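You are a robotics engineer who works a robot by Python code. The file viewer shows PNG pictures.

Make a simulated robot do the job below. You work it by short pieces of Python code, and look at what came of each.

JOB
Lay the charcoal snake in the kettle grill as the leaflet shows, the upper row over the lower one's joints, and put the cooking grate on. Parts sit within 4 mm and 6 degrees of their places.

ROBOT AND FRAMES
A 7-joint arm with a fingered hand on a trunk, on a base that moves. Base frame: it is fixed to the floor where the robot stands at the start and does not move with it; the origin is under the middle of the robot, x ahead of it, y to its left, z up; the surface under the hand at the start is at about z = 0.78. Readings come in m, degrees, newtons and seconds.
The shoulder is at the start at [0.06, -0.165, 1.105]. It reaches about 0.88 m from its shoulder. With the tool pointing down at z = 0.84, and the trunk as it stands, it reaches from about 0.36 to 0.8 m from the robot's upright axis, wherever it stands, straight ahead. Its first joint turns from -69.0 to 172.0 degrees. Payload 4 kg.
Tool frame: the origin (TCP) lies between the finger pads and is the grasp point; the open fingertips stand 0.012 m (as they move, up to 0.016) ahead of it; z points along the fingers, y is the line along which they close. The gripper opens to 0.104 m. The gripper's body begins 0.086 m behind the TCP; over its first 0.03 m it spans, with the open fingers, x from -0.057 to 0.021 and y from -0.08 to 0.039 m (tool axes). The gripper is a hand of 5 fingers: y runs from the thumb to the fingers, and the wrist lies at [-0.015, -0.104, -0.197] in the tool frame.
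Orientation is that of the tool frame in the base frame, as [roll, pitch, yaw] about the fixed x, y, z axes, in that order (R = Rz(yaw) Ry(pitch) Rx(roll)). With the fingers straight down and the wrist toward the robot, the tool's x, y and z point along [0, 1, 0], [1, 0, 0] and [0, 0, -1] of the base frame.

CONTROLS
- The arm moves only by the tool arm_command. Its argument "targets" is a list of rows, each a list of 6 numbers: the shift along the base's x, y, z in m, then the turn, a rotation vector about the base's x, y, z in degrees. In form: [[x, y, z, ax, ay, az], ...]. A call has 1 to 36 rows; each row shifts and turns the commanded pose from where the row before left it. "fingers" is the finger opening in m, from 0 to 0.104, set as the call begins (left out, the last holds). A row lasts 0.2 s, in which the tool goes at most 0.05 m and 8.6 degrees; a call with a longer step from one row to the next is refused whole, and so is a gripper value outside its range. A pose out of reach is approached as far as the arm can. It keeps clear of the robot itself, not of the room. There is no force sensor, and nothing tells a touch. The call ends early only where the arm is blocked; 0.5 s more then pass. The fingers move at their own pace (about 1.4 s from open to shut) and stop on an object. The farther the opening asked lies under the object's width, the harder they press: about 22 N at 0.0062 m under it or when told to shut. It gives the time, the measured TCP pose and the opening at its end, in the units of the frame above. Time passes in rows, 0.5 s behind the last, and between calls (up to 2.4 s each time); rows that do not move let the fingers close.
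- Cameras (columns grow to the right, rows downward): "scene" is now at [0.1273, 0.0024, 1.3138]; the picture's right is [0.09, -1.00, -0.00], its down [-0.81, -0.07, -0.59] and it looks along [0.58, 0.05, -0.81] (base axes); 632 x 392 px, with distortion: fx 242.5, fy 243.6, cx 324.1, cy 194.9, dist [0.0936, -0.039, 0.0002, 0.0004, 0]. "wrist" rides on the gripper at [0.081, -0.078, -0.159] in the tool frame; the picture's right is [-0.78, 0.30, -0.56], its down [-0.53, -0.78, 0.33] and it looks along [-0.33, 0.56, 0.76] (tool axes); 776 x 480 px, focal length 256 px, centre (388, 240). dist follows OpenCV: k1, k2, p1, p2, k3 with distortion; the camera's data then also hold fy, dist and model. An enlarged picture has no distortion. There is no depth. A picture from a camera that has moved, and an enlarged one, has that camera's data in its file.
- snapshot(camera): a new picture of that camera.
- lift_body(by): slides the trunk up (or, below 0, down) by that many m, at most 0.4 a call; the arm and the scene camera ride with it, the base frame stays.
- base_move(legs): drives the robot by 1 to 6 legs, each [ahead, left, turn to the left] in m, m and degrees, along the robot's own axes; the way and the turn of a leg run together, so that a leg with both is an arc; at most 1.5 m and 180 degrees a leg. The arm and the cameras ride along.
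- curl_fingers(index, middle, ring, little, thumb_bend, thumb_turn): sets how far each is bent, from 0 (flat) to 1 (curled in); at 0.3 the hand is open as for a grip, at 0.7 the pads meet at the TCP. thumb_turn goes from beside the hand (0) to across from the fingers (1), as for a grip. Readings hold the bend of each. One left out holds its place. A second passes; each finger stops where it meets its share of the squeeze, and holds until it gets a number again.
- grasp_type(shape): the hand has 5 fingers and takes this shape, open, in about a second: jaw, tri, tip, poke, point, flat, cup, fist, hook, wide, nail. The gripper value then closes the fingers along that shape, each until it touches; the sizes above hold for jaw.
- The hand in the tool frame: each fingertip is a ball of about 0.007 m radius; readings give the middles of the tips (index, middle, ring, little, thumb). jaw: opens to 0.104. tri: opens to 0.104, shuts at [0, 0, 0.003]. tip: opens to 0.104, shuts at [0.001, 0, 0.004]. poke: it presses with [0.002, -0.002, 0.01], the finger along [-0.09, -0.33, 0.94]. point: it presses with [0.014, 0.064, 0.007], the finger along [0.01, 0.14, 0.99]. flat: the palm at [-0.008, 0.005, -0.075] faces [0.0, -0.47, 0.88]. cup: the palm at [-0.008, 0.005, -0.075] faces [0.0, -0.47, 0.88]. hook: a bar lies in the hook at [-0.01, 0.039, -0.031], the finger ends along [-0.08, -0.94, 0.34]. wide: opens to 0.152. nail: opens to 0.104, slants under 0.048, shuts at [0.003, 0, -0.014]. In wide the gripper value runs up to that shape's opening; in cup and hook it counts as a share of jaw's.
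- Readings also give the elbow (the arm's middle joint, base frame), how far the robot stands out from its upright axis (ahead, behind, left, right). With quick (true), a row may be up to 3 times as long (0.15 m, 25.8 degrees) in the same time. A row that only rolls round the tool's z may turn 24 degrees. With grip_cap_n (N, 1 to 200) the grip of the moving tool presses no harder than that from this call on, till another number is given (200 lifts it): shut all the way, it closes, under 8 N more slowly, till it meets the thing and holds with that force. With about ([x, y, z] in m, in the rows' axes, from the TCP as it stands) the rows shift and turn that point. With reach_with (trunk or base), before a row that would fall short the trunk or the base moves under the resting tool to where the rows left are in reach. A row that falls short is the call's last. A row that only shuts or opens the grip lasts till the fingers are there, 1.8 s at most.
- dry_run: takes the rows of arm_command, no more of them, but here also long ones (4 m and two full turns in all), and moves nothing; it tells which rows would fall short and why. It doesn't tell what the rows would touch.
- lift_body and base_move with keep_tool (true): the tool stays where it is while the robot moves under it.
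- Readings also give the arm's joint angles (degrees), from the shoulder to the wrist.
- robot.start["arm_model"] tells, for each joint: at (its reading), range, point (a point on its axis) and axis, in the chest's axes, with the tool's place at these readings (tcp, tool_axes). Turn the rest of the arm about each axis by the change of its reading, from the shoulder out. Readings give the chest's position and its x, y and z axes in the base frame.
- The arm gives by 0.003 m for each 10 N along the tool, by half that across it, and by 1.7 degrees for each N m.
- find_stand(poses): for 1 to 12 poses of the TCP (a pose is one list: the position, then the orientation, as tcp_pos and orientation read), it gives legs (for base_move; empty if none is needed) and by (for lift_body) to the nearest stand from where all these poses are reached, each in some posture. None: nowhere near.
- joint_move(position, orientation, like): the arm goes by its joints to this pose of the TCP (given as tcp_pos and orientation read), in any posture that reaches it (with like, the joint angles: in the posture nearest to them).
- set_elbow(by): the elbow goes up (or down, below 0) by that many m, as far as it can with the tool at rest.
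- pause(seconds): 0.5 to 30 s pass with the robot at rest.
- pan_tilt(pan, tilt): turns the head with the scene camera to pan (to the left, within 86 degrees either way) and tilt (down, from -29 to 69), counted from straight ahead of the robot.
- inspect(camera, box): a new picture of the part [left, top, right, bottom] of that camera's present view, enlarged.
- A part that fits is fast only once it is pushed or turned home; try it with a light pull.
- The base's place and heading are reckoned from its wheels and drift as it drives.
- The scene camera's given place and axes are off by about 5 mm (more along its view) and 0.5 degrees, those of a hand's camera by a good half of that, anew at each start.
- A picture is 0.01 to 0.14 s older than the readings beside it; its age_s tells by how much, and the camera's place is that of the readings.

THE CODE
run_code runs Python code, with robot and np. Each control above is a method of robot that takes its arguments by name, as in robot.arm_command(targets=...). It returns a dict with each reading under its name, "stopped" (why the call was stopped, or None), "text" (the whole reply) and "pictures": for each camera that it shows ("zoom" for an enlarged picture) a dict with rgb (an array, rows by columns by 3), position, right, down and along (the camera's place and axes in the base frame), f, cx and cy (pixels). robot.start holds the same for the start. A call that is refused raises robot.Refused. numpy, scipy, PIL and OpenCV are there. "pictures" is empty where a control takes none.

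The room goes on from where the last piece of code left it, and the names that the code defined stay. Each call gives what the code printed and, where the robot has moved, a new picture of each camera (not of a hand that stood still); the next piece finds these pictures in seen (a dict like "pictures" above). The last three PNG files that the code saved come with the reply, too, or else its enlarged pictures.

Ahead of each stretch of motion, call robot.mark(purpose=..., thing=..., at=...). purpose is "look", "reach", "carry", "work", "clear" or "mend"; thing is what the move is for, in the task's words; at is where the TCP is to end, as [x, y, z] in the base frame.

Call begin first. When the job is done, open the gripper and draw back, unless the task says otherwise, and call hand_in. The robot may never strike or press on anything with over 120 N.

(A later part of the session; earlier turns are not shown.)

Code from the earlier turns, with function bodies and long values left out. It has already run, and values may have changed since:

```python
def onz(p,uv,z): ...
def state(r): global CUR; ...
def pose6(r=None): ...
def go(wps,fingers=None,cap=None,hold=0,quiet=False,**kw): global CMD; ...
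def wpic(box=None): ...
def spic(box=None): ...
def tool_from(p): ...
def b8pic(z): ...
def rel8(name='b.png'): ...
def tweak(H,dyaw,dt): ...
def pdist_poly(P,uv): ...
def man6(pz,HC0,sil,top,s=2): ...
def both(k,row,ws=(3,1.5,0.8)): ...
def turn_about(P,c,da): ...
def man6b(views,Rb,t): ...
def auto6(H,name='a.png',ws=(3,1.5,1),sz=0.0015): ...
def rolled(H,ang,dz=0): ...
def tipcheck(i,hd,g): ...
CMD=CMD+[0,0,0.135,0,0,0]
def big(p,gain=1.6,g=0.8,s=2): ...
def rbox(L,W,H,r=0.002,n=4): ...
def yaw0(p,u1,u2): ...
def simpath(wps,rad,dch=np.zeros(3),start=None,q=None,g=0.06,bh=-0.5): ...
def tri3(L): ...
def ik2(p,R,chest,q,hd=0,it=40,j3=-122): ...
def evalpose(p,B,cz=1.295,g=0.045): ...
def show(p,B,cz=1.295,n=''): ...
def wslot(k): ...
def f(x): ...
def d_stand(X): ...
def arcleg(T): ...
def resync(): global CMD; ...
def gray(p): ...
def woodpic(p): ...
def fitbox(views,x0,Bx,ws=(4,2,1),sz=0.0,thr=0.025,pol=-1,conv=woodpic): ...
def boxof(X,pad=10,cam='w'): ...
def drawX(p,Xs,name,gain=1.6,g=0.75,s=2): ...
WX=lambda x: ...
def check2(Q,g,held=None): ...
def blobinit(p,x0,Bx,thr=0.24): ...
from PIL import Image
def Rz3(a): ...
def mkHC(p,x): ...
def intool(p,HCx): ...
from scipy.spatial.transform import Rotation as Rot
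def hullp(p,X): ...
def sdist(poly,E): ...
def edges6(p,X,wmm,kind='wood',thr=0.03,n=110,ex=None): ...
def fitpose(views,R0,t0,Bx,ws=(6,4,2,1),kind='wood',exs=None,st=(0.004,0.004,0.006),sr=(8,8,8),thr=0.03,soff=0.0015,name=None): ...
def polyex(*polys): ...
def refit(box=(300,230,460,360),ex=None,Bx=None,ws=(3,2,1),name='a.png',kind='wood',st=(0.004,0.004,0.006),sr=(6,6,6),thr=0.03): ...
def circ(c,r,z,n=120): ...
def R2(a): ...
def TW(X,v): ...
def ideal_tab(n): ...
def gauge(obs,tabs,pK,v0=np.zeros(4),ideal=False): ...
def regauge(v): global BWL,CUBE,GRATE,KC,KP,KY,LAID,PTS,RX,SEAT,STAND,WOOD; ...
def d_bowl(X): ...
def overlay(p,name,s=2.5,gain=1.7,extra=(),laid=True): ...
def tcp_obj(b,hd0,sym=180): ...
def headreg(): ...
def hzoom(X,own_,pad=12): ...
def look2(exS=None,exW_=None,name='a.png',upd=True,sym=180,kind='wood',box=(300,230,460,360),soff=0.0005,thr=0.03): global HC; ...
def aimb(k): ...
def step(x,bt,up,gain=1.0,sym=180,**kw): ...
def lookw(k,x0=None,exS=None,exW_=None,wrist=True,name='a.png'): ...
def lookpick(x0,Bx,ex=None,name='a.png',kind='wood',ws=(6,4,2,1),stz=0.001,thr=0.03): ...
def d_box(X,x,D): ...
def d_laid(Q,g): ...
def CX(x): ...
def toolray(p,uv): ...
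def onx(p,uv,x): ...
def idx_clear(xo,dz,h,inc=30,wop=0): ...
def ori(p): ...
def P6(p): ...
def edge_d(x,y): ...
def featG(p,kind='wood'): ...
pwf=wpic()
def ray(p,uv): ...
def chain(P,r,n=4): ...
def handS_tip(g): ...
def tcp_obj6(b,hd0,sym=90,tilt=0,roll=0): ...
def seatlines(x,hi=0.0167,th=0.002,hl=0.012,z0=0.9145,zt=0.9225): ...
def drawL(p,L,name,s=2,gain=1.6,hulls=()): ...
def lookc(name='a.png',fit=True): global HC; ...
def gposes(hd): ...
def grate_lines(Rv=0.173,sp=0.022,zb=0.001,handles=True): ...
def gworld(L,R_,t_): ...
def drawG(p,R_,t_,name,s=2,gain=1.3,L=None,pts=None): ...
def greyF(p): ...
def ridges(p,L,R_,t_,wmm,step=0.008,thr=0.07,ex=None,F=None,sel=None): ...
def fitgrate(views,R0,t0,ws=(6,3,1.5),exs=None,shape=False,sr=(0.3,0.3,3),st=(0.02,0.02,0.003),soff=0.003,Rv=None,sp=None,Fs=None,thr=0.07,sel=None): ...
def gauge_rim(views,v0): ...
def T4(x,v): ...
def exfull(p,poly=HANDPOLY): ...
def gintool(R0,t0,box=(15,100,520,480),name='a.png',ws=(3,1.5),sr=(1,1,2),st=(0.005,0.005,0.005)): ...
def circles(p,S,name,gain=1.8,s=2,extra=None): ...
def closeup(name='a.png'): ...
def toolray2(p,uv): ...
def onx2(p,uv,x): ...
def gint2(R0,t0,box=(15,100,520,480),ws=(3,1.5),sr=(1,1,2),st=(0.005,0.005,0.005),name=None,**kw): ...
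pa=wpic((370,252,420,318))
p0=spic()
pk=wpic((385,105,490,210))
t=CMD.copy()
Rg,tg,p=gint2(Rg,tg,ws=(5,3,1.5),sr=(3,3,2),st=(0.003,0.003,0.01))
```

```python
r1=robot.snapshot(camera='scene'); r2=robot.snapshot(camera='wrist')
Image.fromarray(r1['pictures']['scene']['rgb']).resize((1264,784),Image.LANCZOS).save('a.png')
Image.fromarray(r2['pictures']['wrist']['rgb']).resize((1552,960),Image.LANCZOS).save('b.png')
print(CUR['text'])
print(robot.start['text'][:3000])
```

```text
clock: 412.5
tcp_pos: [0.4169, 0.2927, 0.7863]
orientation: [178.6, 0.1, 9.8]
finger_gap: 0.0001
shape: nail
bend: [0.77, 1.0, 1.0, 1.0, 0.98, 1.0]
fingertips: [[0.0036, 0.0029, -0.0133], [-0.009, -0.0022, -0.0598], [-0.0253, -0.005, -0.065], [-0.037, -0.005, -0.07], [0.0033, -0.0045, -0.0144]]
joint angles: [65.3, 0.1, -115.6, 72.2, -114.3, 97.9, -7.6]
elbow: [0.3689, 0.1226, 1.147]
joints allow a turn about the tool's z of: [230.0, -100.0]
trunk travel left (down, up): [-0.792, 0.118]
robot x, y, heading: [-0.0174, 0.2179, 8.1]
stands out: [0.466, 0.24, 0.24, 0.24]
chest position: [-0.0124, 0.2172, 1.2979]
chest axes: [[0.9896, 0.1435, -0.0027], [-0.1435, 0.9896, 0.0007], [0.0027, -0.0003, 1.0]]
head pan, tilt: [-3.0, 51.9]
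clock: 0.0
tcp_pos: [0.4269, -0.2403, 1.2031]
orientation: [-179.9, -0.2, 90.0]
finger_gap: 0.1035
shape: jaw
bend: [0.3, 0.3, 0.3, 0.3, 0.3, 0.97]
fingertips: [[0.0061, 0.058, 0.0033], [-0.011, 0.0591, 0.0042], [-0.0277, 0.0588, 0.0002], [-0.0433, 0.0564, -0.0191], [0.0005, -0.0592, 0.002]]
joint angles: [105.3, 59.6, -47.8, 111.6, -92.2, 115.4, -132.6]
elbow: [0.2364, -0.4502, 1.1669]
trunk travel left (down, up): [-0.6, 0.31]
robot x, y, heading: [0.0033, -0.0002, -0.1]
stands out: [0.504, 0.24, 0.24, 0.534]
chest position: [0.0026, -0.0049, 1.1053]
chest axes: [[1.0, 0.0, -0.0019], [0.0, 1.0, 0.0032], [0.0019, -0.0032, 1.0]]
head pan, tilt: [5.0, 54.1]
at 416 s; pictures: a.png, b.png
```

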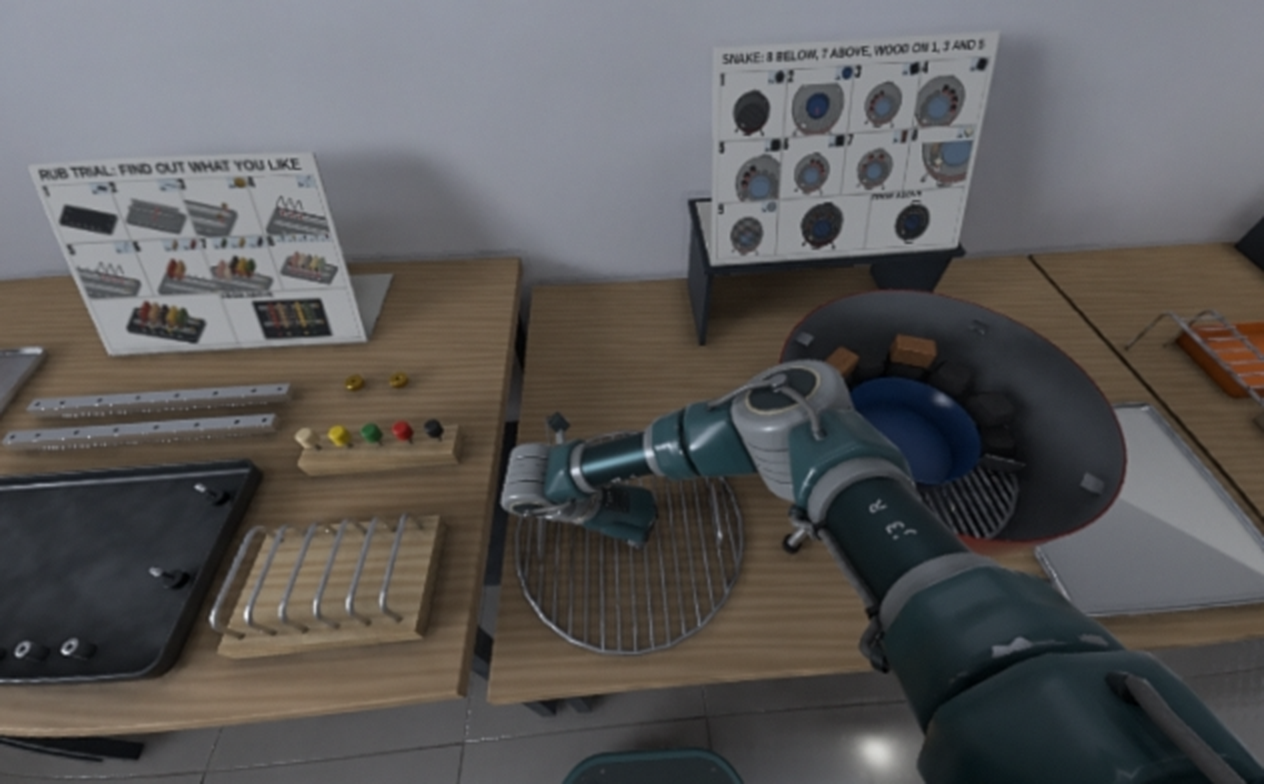

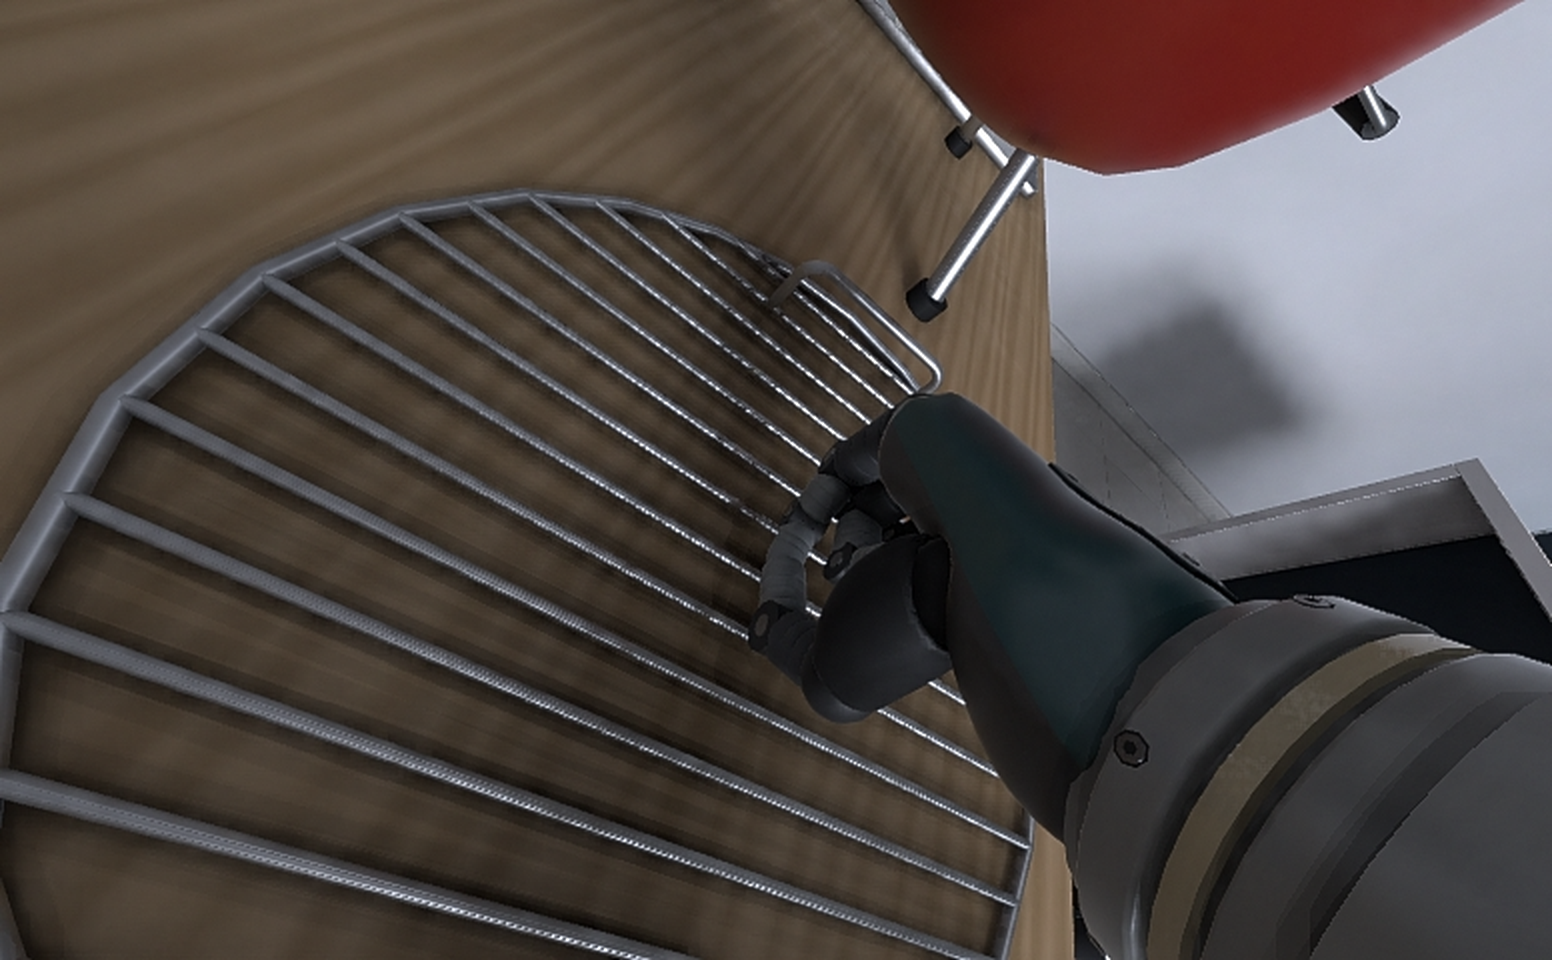

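```python
robot.mark(purpose='mend',thing='cooking grate',at=[0.418,0.293,0.79])
t=CMD.copy(); t[2]=0.816; t[4]=0.8
r=go([t],v=0.02)
r=state(robot.grasp_type(shape='tri'))
print(r['text'])
R1,t1,p=gintool(Rg,tg)
```

```text
at [  0.4146   0.2932   0.814  -80.1976   1.4     -0.1   ] err mm [-3.   1.6 -2. ] [ 0.   0.6 -0.1] gap 0.0001 q [68.2, 1.7, -114.1, 77.4, -112.5, 100.7, -6.1] elb [0.3771, 0.1178, 1.1661] t 416.6
clock: 417.6
tcp_pos: [0.4158, 0.2919, 0.8144]
orientation: [178.6, 0.1, 9.8]
finger_gap: 0.097
shape: tri
bend: [0.34, 0.33, 0.96, 0.98, 0.34, 0.98]
fingertips: [[0.0077, 0.0523, 0.0042], [-0.0087, 0.056, 0.004], [-0.0251, -0.0076, -0.0572], [-0.0361, -0.0068, -0.0645], [-0.0001, -0.057, 0.0031]]
joint angles: [68.2, 1.8, -114.2, 77.4, -112.5, 100.7, -6.1]
elbow: [0.3766, 0.1157, 1.165]
trunk travel left (down, up): [-0.792, 0.118]
robot x, y, heading: [-0.0174, 0.2179, 8.1]
stands out: [0.464, 0.24, 0.24, 0.24]
chest position: [-0.0123, 0.2171, 1.298]
chest axes: [[0.9896, 0.1437, -0.0027], [-0.1437, 0.9896, 0.0008], [0.0028, -0.0004, 1.0]]
head pan, tilt: [-3.0, 51.9]
grate fit [ 0.28 -0.2  -0.51 -0.13 -0.    0.05  0.   -0.  ] n [335] med [0.05]
TCP in grate frame [-2.89 -1.1  34.08] tool axes [-1.31  0.1   0.16]
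tips (along bars, across, above ring centre) [[4.9, -53.5, 31.1], [-11.4, -57.2, 31.4], [-3.1, 55.8, 29.7]]
at 418 s; pictures: scene, wrist, a.png
```

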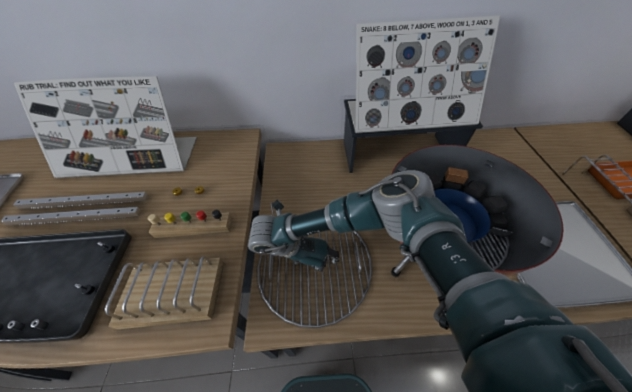

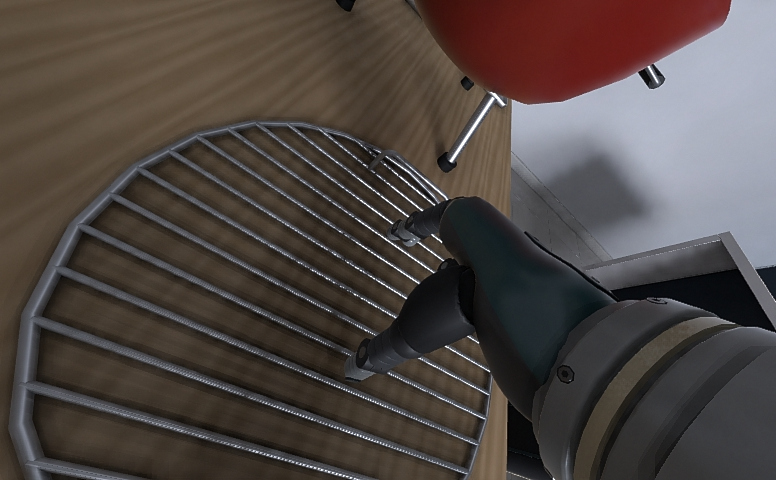

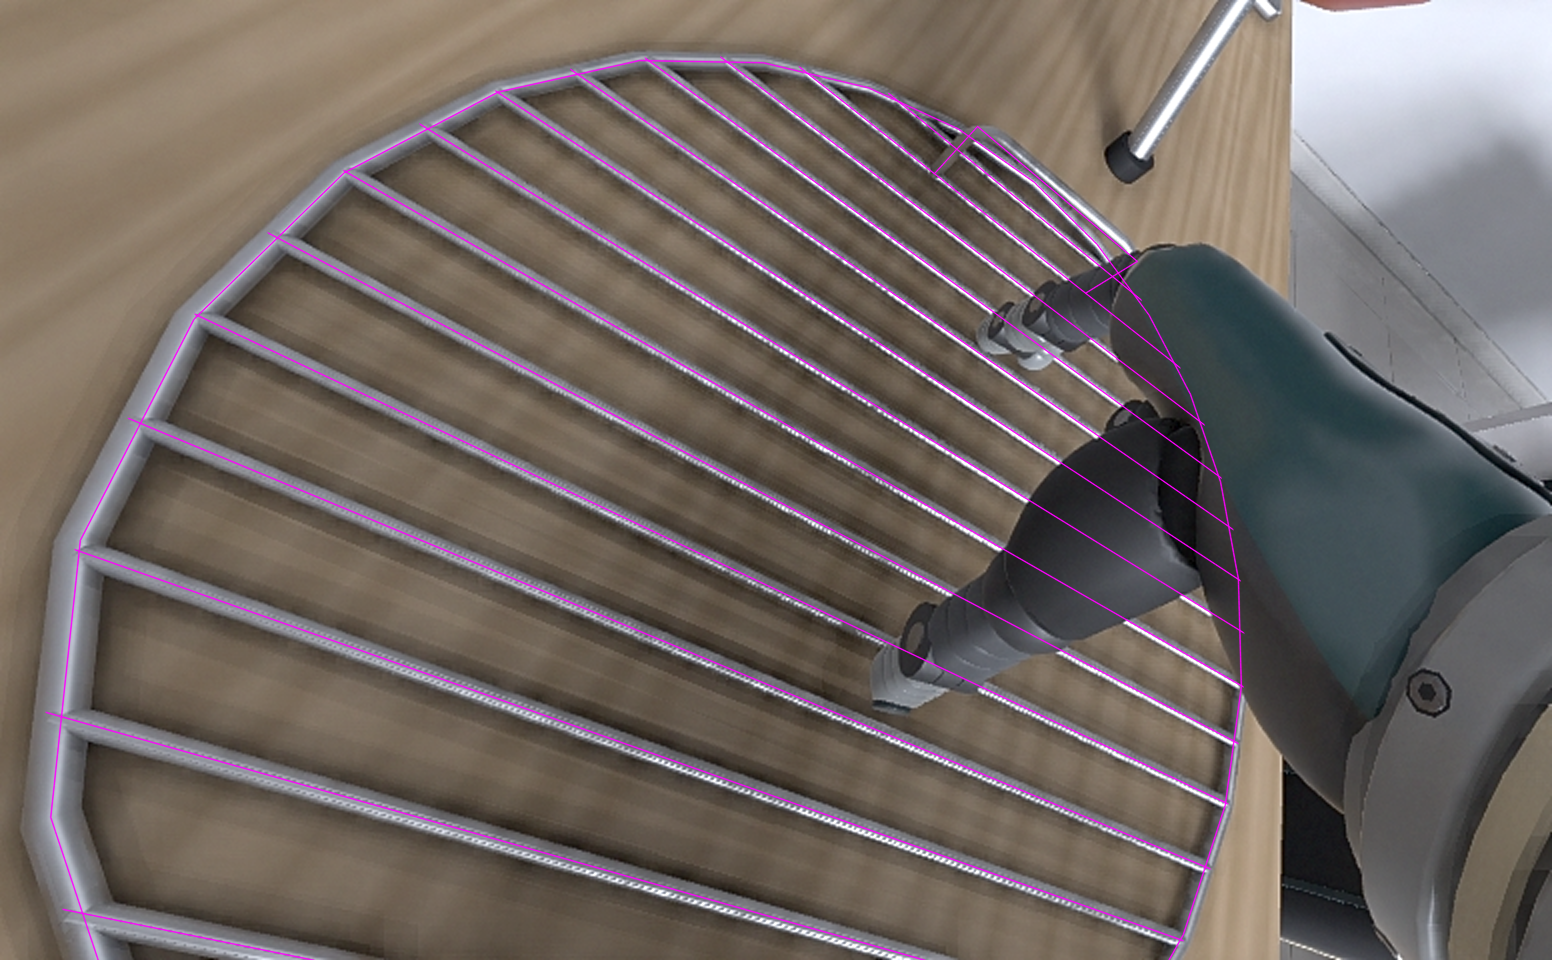

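```python
r=robot.snapshot(camera='wrist'); print(r['text'])
if 'fingertips' in r: state(r)
else: state(robot.pause(seconds=0.5)); print(CUR['text'])
def gint3(R0,t0,box=(15,100,520,480),ws=(3,1.5),sr=(1,1,2),st=(0.005,0.005,0.005),name=None,**kw):
    p=wpic(box); R_,t_,v=fitgrate([p],R0,t0,ws=ws,exs=[exfull(p)],sr=sr,st=st,**kw)
    to,Rt=tool_from(p); to=to+Rt@(0.0027*np.r_[-0.42,0.40,0.815]); tips=np.array(CUR['fingertips'])[[0,1,4]]@Rt.T+to
    print('TCP in grate frame',np.round(R_.T@(to-t_)*1e3,2),'tool axes',np.round(np.degrees(Rot.from_matrix(R_.T@Rt@np.array([[1,0,0],[0,-1,0],[0,0,-1.]])).as_rotvec()),2))
    print('index, middle, thumb (along, across, above ring centre)',np.round((tips-t_)@R_*1e3,1).tolist(),'centre',np.round(t_,4),'tilt',np.round(np.degrees(R_[:2,2]),2))
    if name: drawG(p,R_,t_,name)
    return R_,t_,p
R1,t1,p=gint3(Rg,tg)
pz=wpic((320,200,460,400)); im=np.clip(255*(pz['rgb']/255.*1.5)**0.8,0,255).astype(np.uint8); Image.fromarray(im).resize((im.shape[1]*2,im.shape[0]*2),Image.LANCZOS).save('a.png'); print(im.shape)
```

```text
taken
clock: 418.2
tcp_pos: [0.4158, 0.2919, 0.8144]
orientation: [178.6, 0.1, 9.8]
finger_gap: 0.0973
shape: tri
bend: [0.31, 0.3, 0.95, 0.96, 0.34, 0.97]
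fingertips: [[0.0081, 0.057, 0.0047], [-0.0079, 0.0578, 0.005], [-0.0247, -0.0072, -0.0545], [-0.0357, -0.0078, -0.062], [-0.0005, -0.0599, 0.0024]]
joint angles: [68.2, 1.8, -114.2, 77.4, -112.5, 100.7, -6.1]
elbow: [0.3766, 0.1157, 1.165]
trunk travel left (down, up): [-0.792, 0.118]
robot x, y, heading: [-0.0174, 0.2179, 8.1]
stands out: [0.464, 0.24, 0.24, 0.24]
chest position: [-0.0123, 0.2171, 1.298]
chest axes: [[0.9896, 0.1437, -0.0027], [-0.1437, 0.9896, 0.0008], [0.0028, -0.0004, 1.0]]
head pan, tilt: [-3.0, 51.9]
grate fit [ 0.37 -0.1  -0.59 -0.16  0.01  0.04  0.   -0.  ] n [333] med [0.05]
TCP in grate frame [-4.01 -2.24 31.98] tool axes [-1.28  0.08  0.16]
index, middle, thumb (along, across, above ring centre) [[4.2, -59.3, 28.5], [-11.8, -60.2, 28.3], [-4.7, 57.6, 28.2]] centre [0.4203 0.2936 0.7799] tilt [-0.08  0.14]
(480, 776, 3)
at 419 s; pictures: scene, wrist, a.png
```

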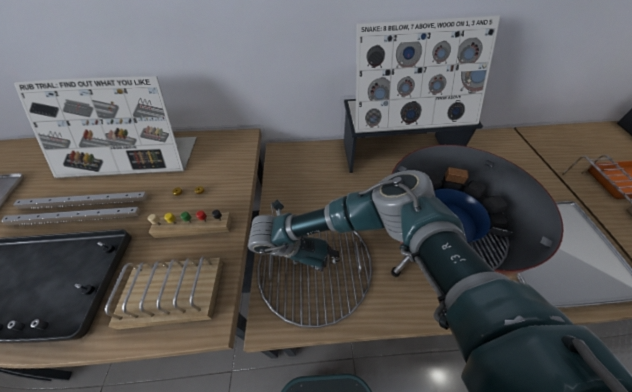

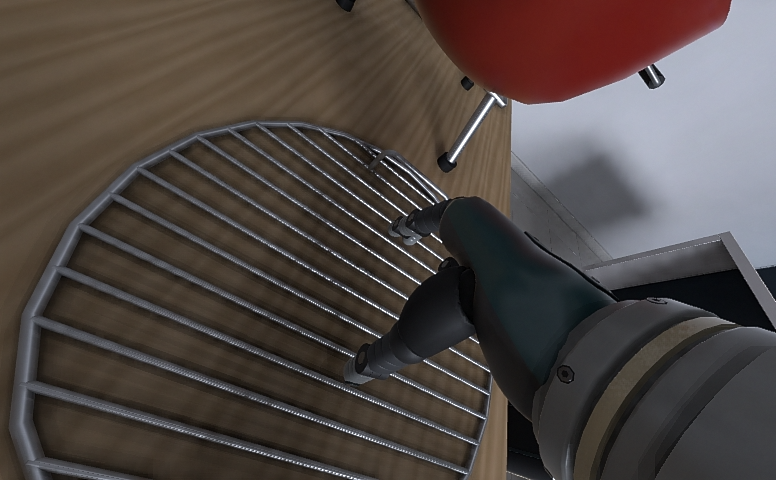

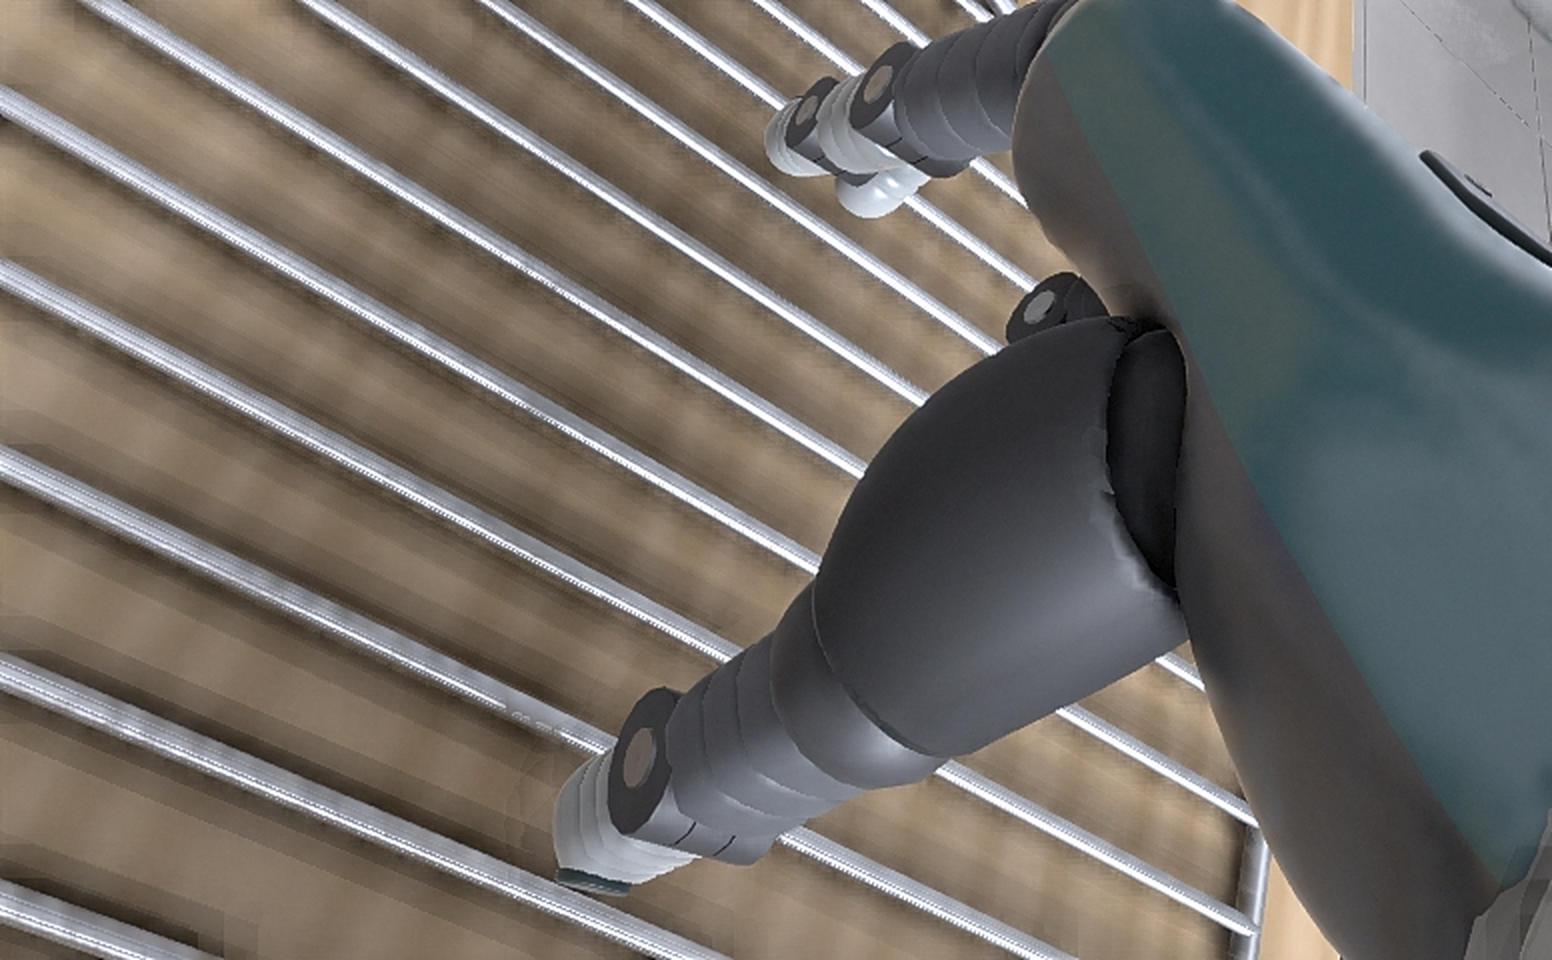

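```python
t=CMD.copy(); t[:3]+=R1@np.r_[0.003,0.0003,-0.017]; t[3]-=0.1
r=go([t],fingers=0.095,v=0.012,v1=0.006,hold=2)
print(r['fingertips'],r['bend'])
R1,t1,p=gint3(Rg,tg)
def cu2(name='a.png',box=(320,200,460,400)):
    pz=wpic(box); im=np.clip(255*(pz['rgb']/255.*1.5)**0.8,0,255).astype(np.uint8); Image.fromarray(im).resize((im.shape[1]*2,im.shape[0]*2),Image.LANCZOS).save(name); return pz
pzA=cu2()
```

```text
at [  0.4194   0.2931   0.7968 -80.1976   1.4     -0.1   ] err mm [-1.1  0.7 -2.2] [ 0.1  0.6 -0.1] gap 0.0962 q [66.5, 0.6, -115.1, 73.6, -113.6, 98.7, -7.5] elb [0.3724, 0.1212, 1.1541] t 422.3
[[0.0077, 0.0511, 0.0047], [-0.0085, 0.0539, 0.0042], [-0.0247, -0.0072, -0.0545], [-0.0372, -0.0081, -0.0629], [-0.0003, -0.056, 0.0032]] [0.34, 0.34, 0.95, 0.96, 0.33, 0.98]
grate fit [-0.08  0.13  0.35 -0.13  0.09  0.    0.   -0.  ] n [319] med [0.05]
TCP in grate frame [-0.42 -1.87 13.8 ] tool axes [-1.31  0.08  0.18]
index, middle, thumb (along, across, above ring centre) [[7.4, -53.0, 10.3], [-8.8, -55.9, 10.8], [-0.9, 54.0, 9.3]] centre [0.4198 0.2938 0.7808] tilt [-0.   0.1]
at 422 s; pictures: scene, wrist, a.png
```

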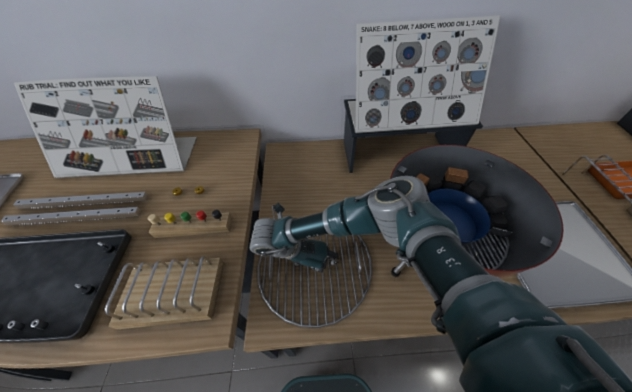

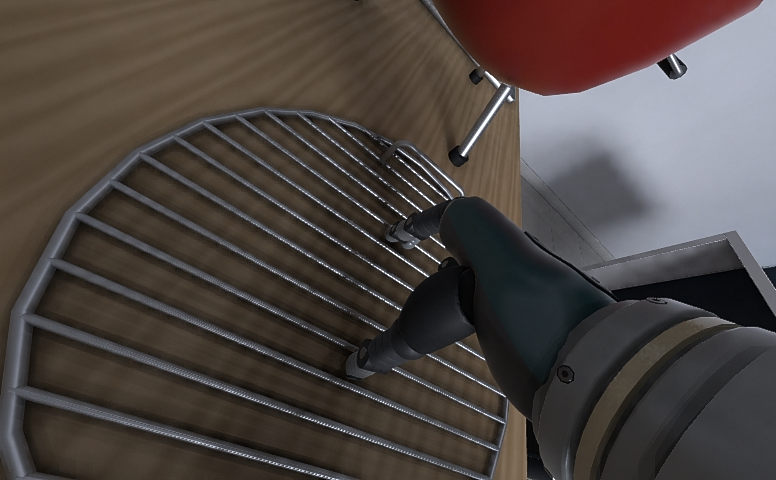

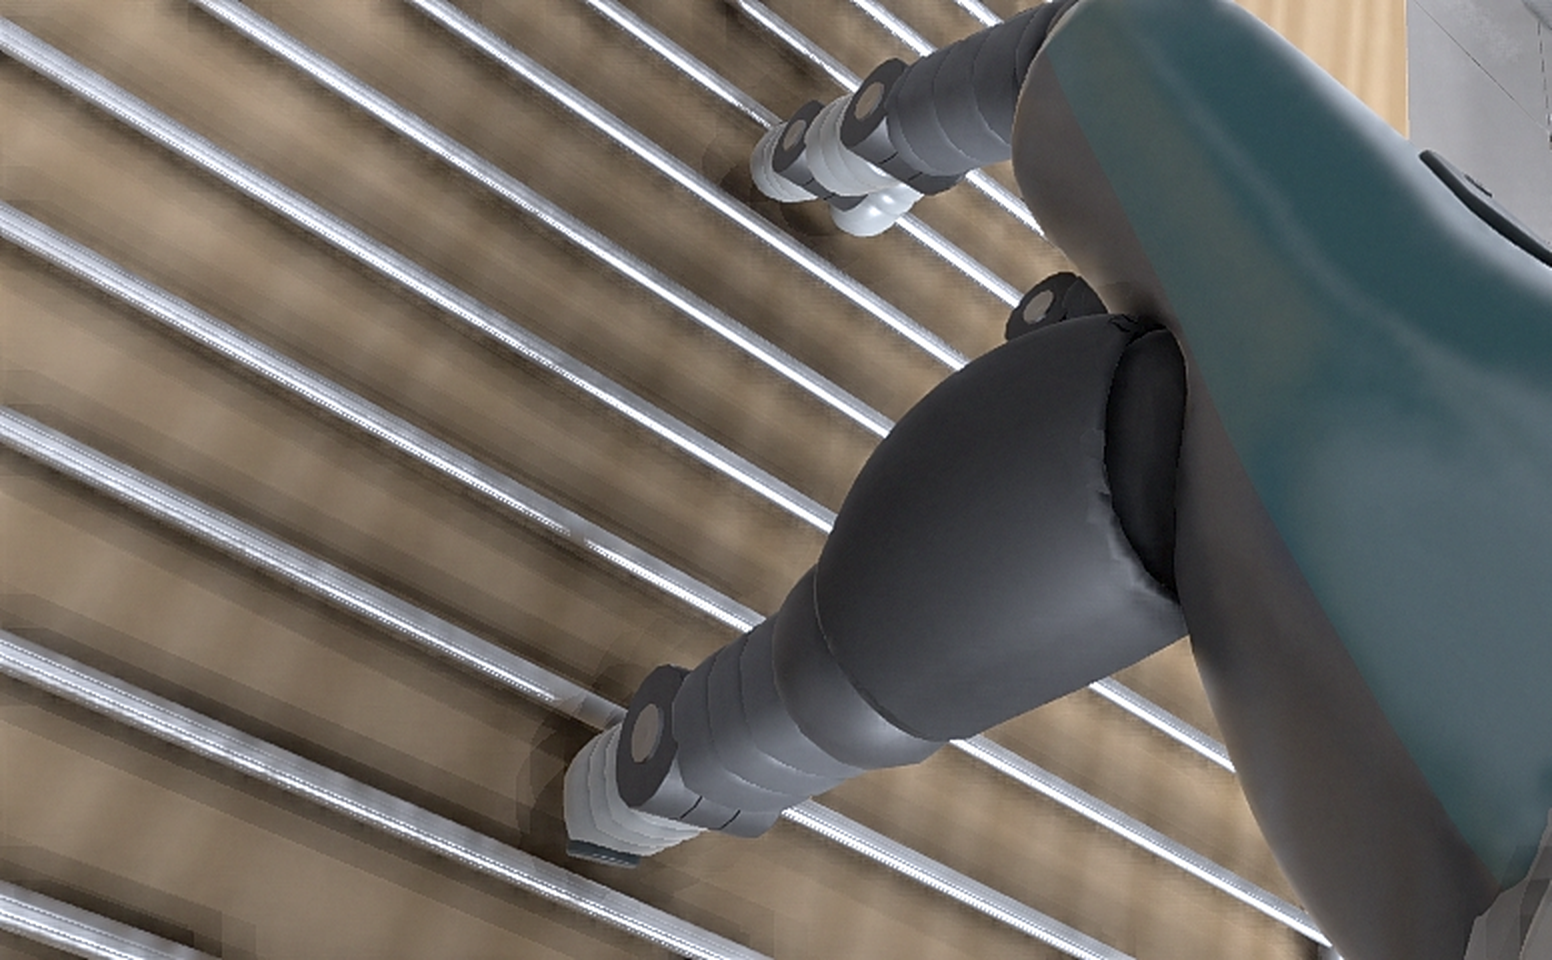

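```python
t=CMD.copy(); t[:3]+=R1@np.r_[0.0,0.0003,-0.0075]; t[4]=0.6
r=go([t],v=0.004,v0=0.004,v1=0.003,hold=1)
print(r['fingertips'],r['bend'])
R1,t1,p=gint3(Rg,tg)
pzB=cu2()
```

```text
at [  0.4195   0.2941   0.7909 -80.1983   1.      -0.1   ] err mm [-1.   1.5 -0.6] [ 0.1  0.4 -0.1] gap 0.0945 q [65.9, 0.4, -115.3, 72.5, -113.8, 97.9, -8.0] elb [0.365, 0.1206, 1.1524] t 423.0
[[0.0077, 0.0511, 0.0047], [-0.0088, 0.0541, 0.0043], [-0.0247, -0.0072, -0.0545], [-0.0372, -0.0081, -0.0629], [0.0, -0.0548, 0.0038]] [0.34, 0.34, 0.95, 0.96, 0.35, 0.98]
grate fit [-1.43  0.24 -0.12 -0.15 -0.06 -0.06  0.   -0.  ] n [310] med [0.05]
TCP in grate frame [ 0.05 -1.11  8.06] tool axes [-0.95  0.12  0.07]
index, middle, thumb (along, across, above ring centre) [[7.8, -52.3, 4.2], [-8.7, -55.3, 4.7], [-0.0, 53.6, 3.4]] centre [0.4185 0.2939 0.7804] tilt [-0.15  0.12]
at 423 s; pictures: scene, wrist, a.png
```

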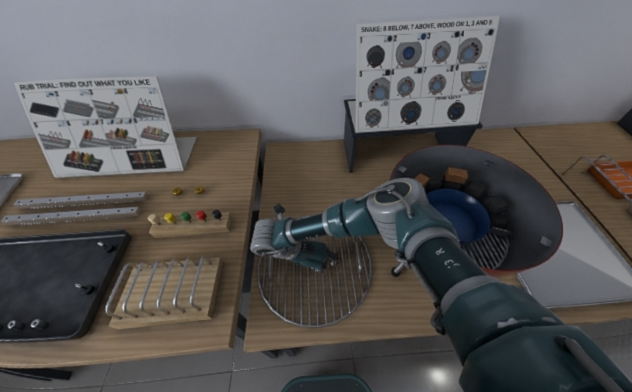

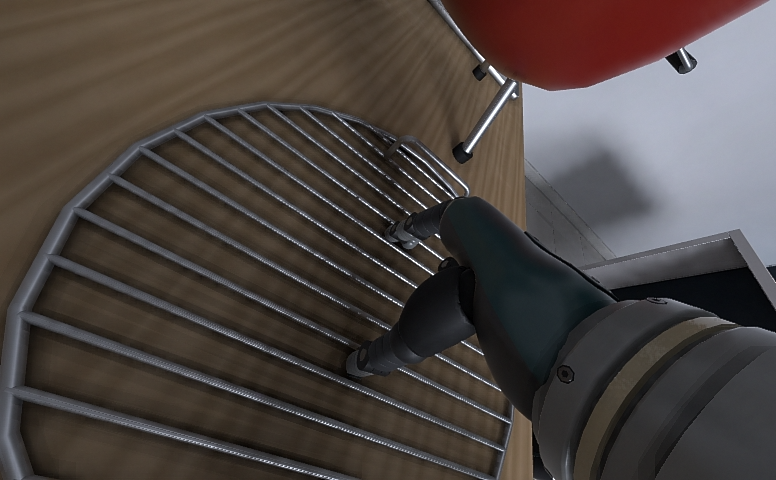

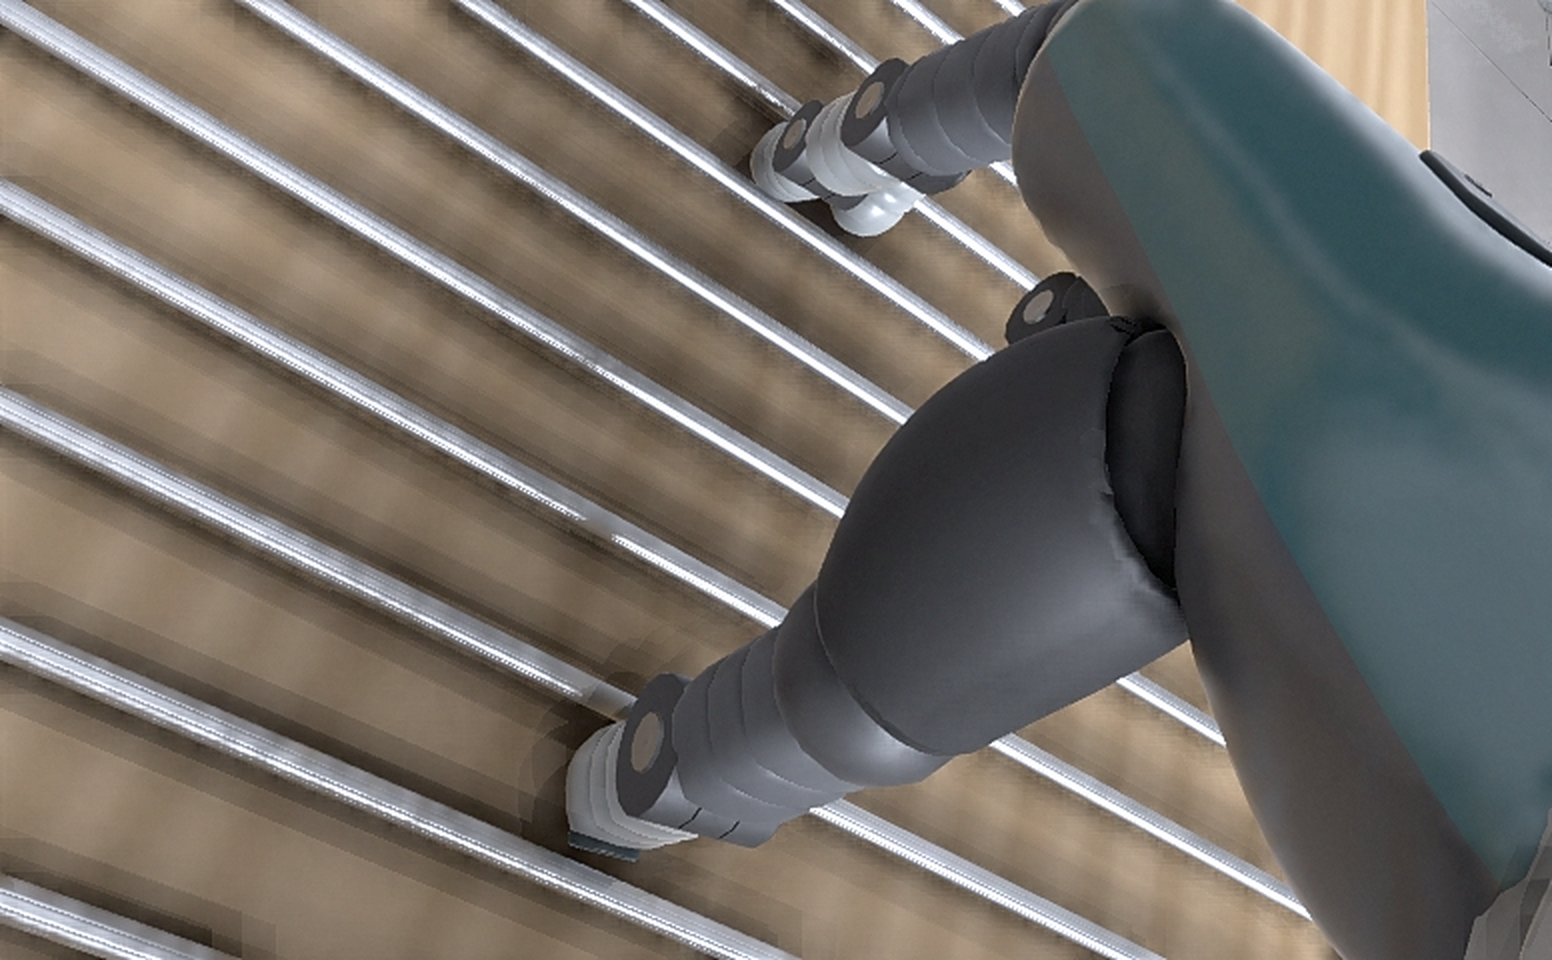

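```python
t=CMD.copy(); t[2]-=0.002; t[4]=0.3
r=go([t],fingers=0.0,cap=200,v=0.002,v0=0.002,v1=0.002,hold=5)
print(r['fingertips'],r['bend'])
R1,t1,p=gint3(Rg,tg)
pzC=cu2()
```

```text
at [  0.4212   0.2938   0.7903 -80.2      0.7      0.    ] err mm [0.7 1.2 0.8] [0.1 0.4 0. ] gap 0.0903 q [66.0, 0.5, -115.1, 72.6, -113.9, 97.6, -8.0] elb [0.3672, 0.1243, 1.1508] t 424.9
[[0.0079, 0.0496, 0.0049], [-0.0085, 0.0476, 0.0036], [-0.0253, -0.0073, -0.0581], [-0.0364, -0.0086, -0.064], [0.0003, -0.051, 0.0038]] [0.35, 0.38, 0.97, 0.98, 0.35, 0.98]
grate fit [-0.16 -0.08  0.11 -0.05  0.04  0.02 -0.    0.  ] n [310] med [0.05]
TCP in grate frame [ 0.11 -0.14  8.26] tool axes [-0.6   0.09  0.08]
index, middle, thumb (along, across, above ring centre) [[8.1, -49.8, 3.9], [-8.3, -47.8, 5.2], [0.3, 50.8, 3.9]] centre [0.4197 0.2936 0.7806] tilt [-0.05  0.03]
at 425 s; pictures: scene, wrist, a.png
```

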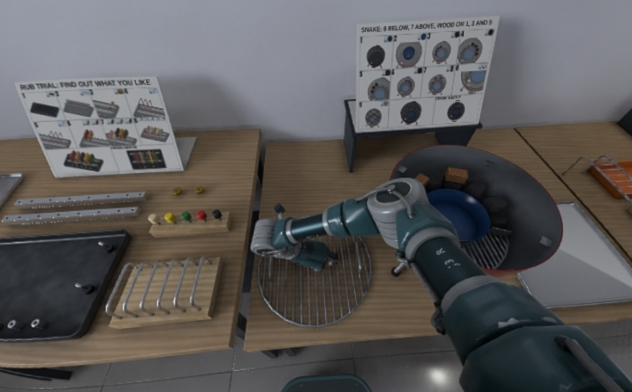

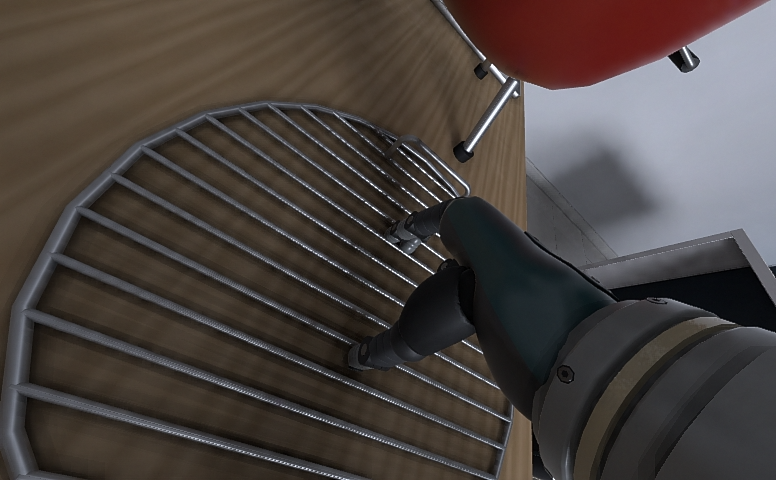

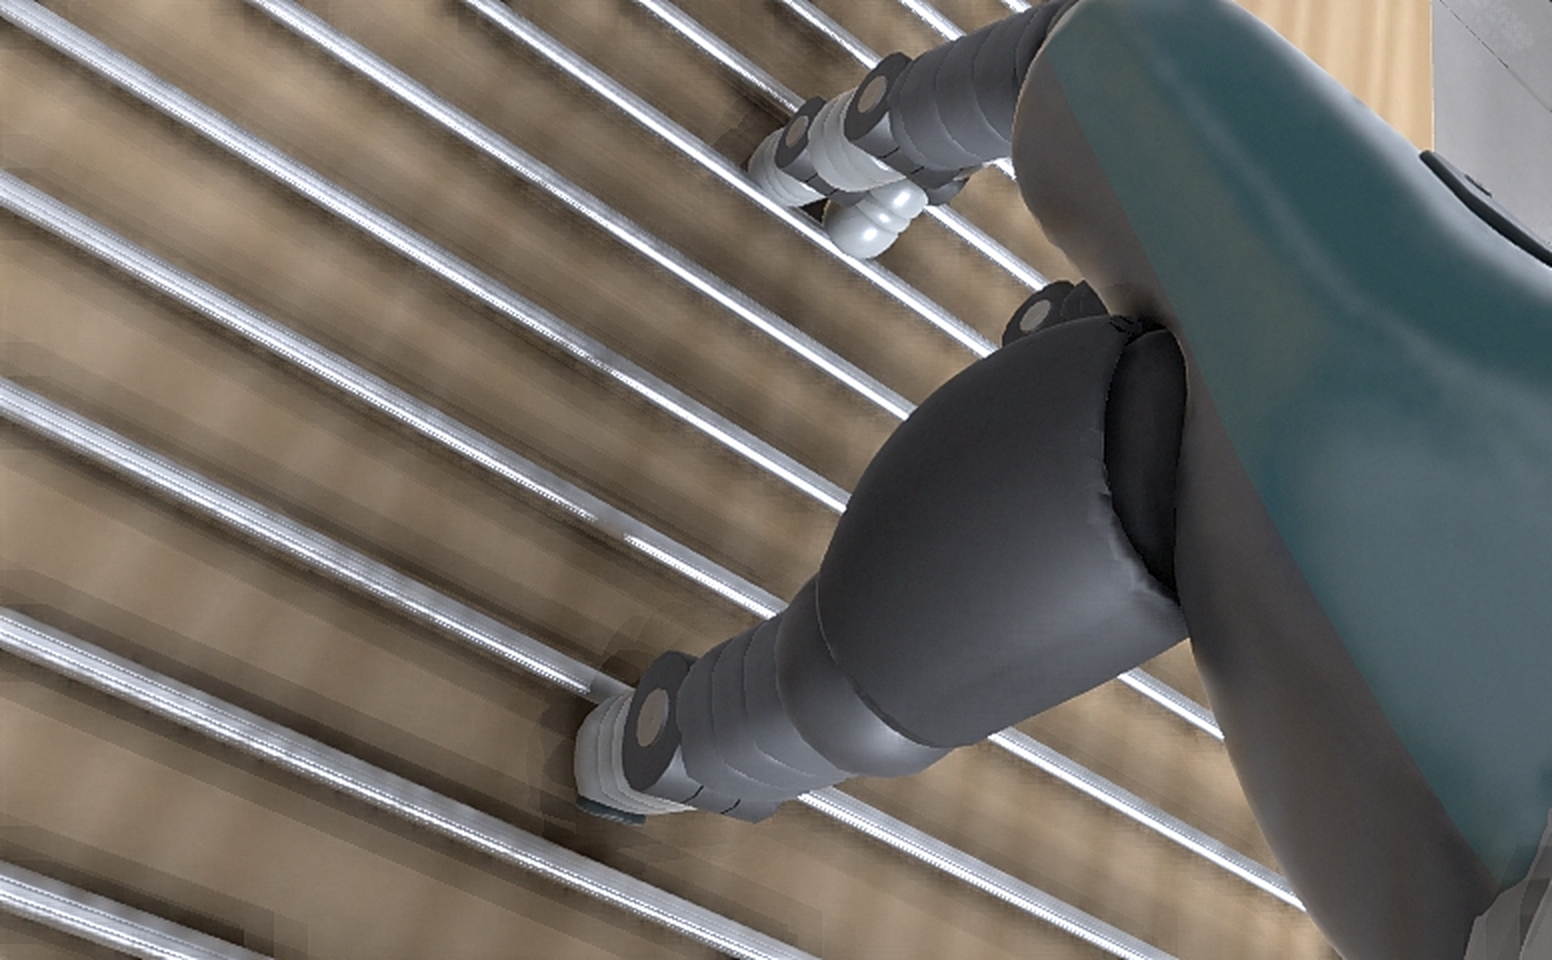

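```python
robot.mark(purpose='carry',thing='cooking grate',at=[0.515,-0.075,1.03])
t=CMD.copy(); t[2]+=0.011
r=go([t],v=0.0022,v0=0.003,v1=0.003,hold=1)
print(r['fingertips'],r['bend'])
pzD=cu2()
for dz in (0.0,0.006):
    R2,t2,p=gint3(R1,t1+np.r_[0,0,dz],ws=(4,3,1.5),name='b.png')
```

```text
at [  0.4207   0.2935   0.7978 -80.199    0.6     -0.1   ] err mm [ 0.2  0.9 -2.7] [ 0.1  0.3 -0.1] gap 0.0854 q [66.8, 1.2, -114.8, 74.4, -113.4, 98.3, -7.4] elb [0.3725, 0.1193, 1.1538] t 426.8
[[0.0078, 0.0468, 0.0055], [-0.0078, 0.0418, 0.0035], [-0.025, -0.0068, -0.0603], [-0.037, -0.0061, -0.0661], [0.0002, -0.0422, 0.005]] [0.37, 0.43, 0.98, 0.99, 0.37, 0.99]
grate fit [-2.6   0.91 -0.71  0.02  0.1  -0.06  0.   -0.  ] n [317] med [0.05]
TCP in grate frame [-0.12 -1.4  15.07] tool axes [-0.53  0.16  0.03]
index, middle, thumb (along, across, above ring centre) [[7.7, -48.2, 10.0], [-7.9, -43.2, 12.0], [0.0, 40.8, 9.7]] centre [0.4171 0.2945 0.7799] tilt [0.05 0.01]
grate fit [-2.52  0.91 -6.68  0.01  0.11 -0.06 -0.   -0.  ] n [317] med [0.05]
TCP in grate frame [-0.18 -1.38 15.12] tool axes [-0.52  0.14  0.03]
index, middle, thumb (along, across, above ring centre) [[7.6, -48.2, 10.0], [-8.0, -43.2, 12.0], [-0.0, 40.8, 9.7]] centre [0.4172 0.2945 0.7799] tilt [0.06 0.02]
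at 429 s; pictures: scene, wrist, a.png, b.png
```

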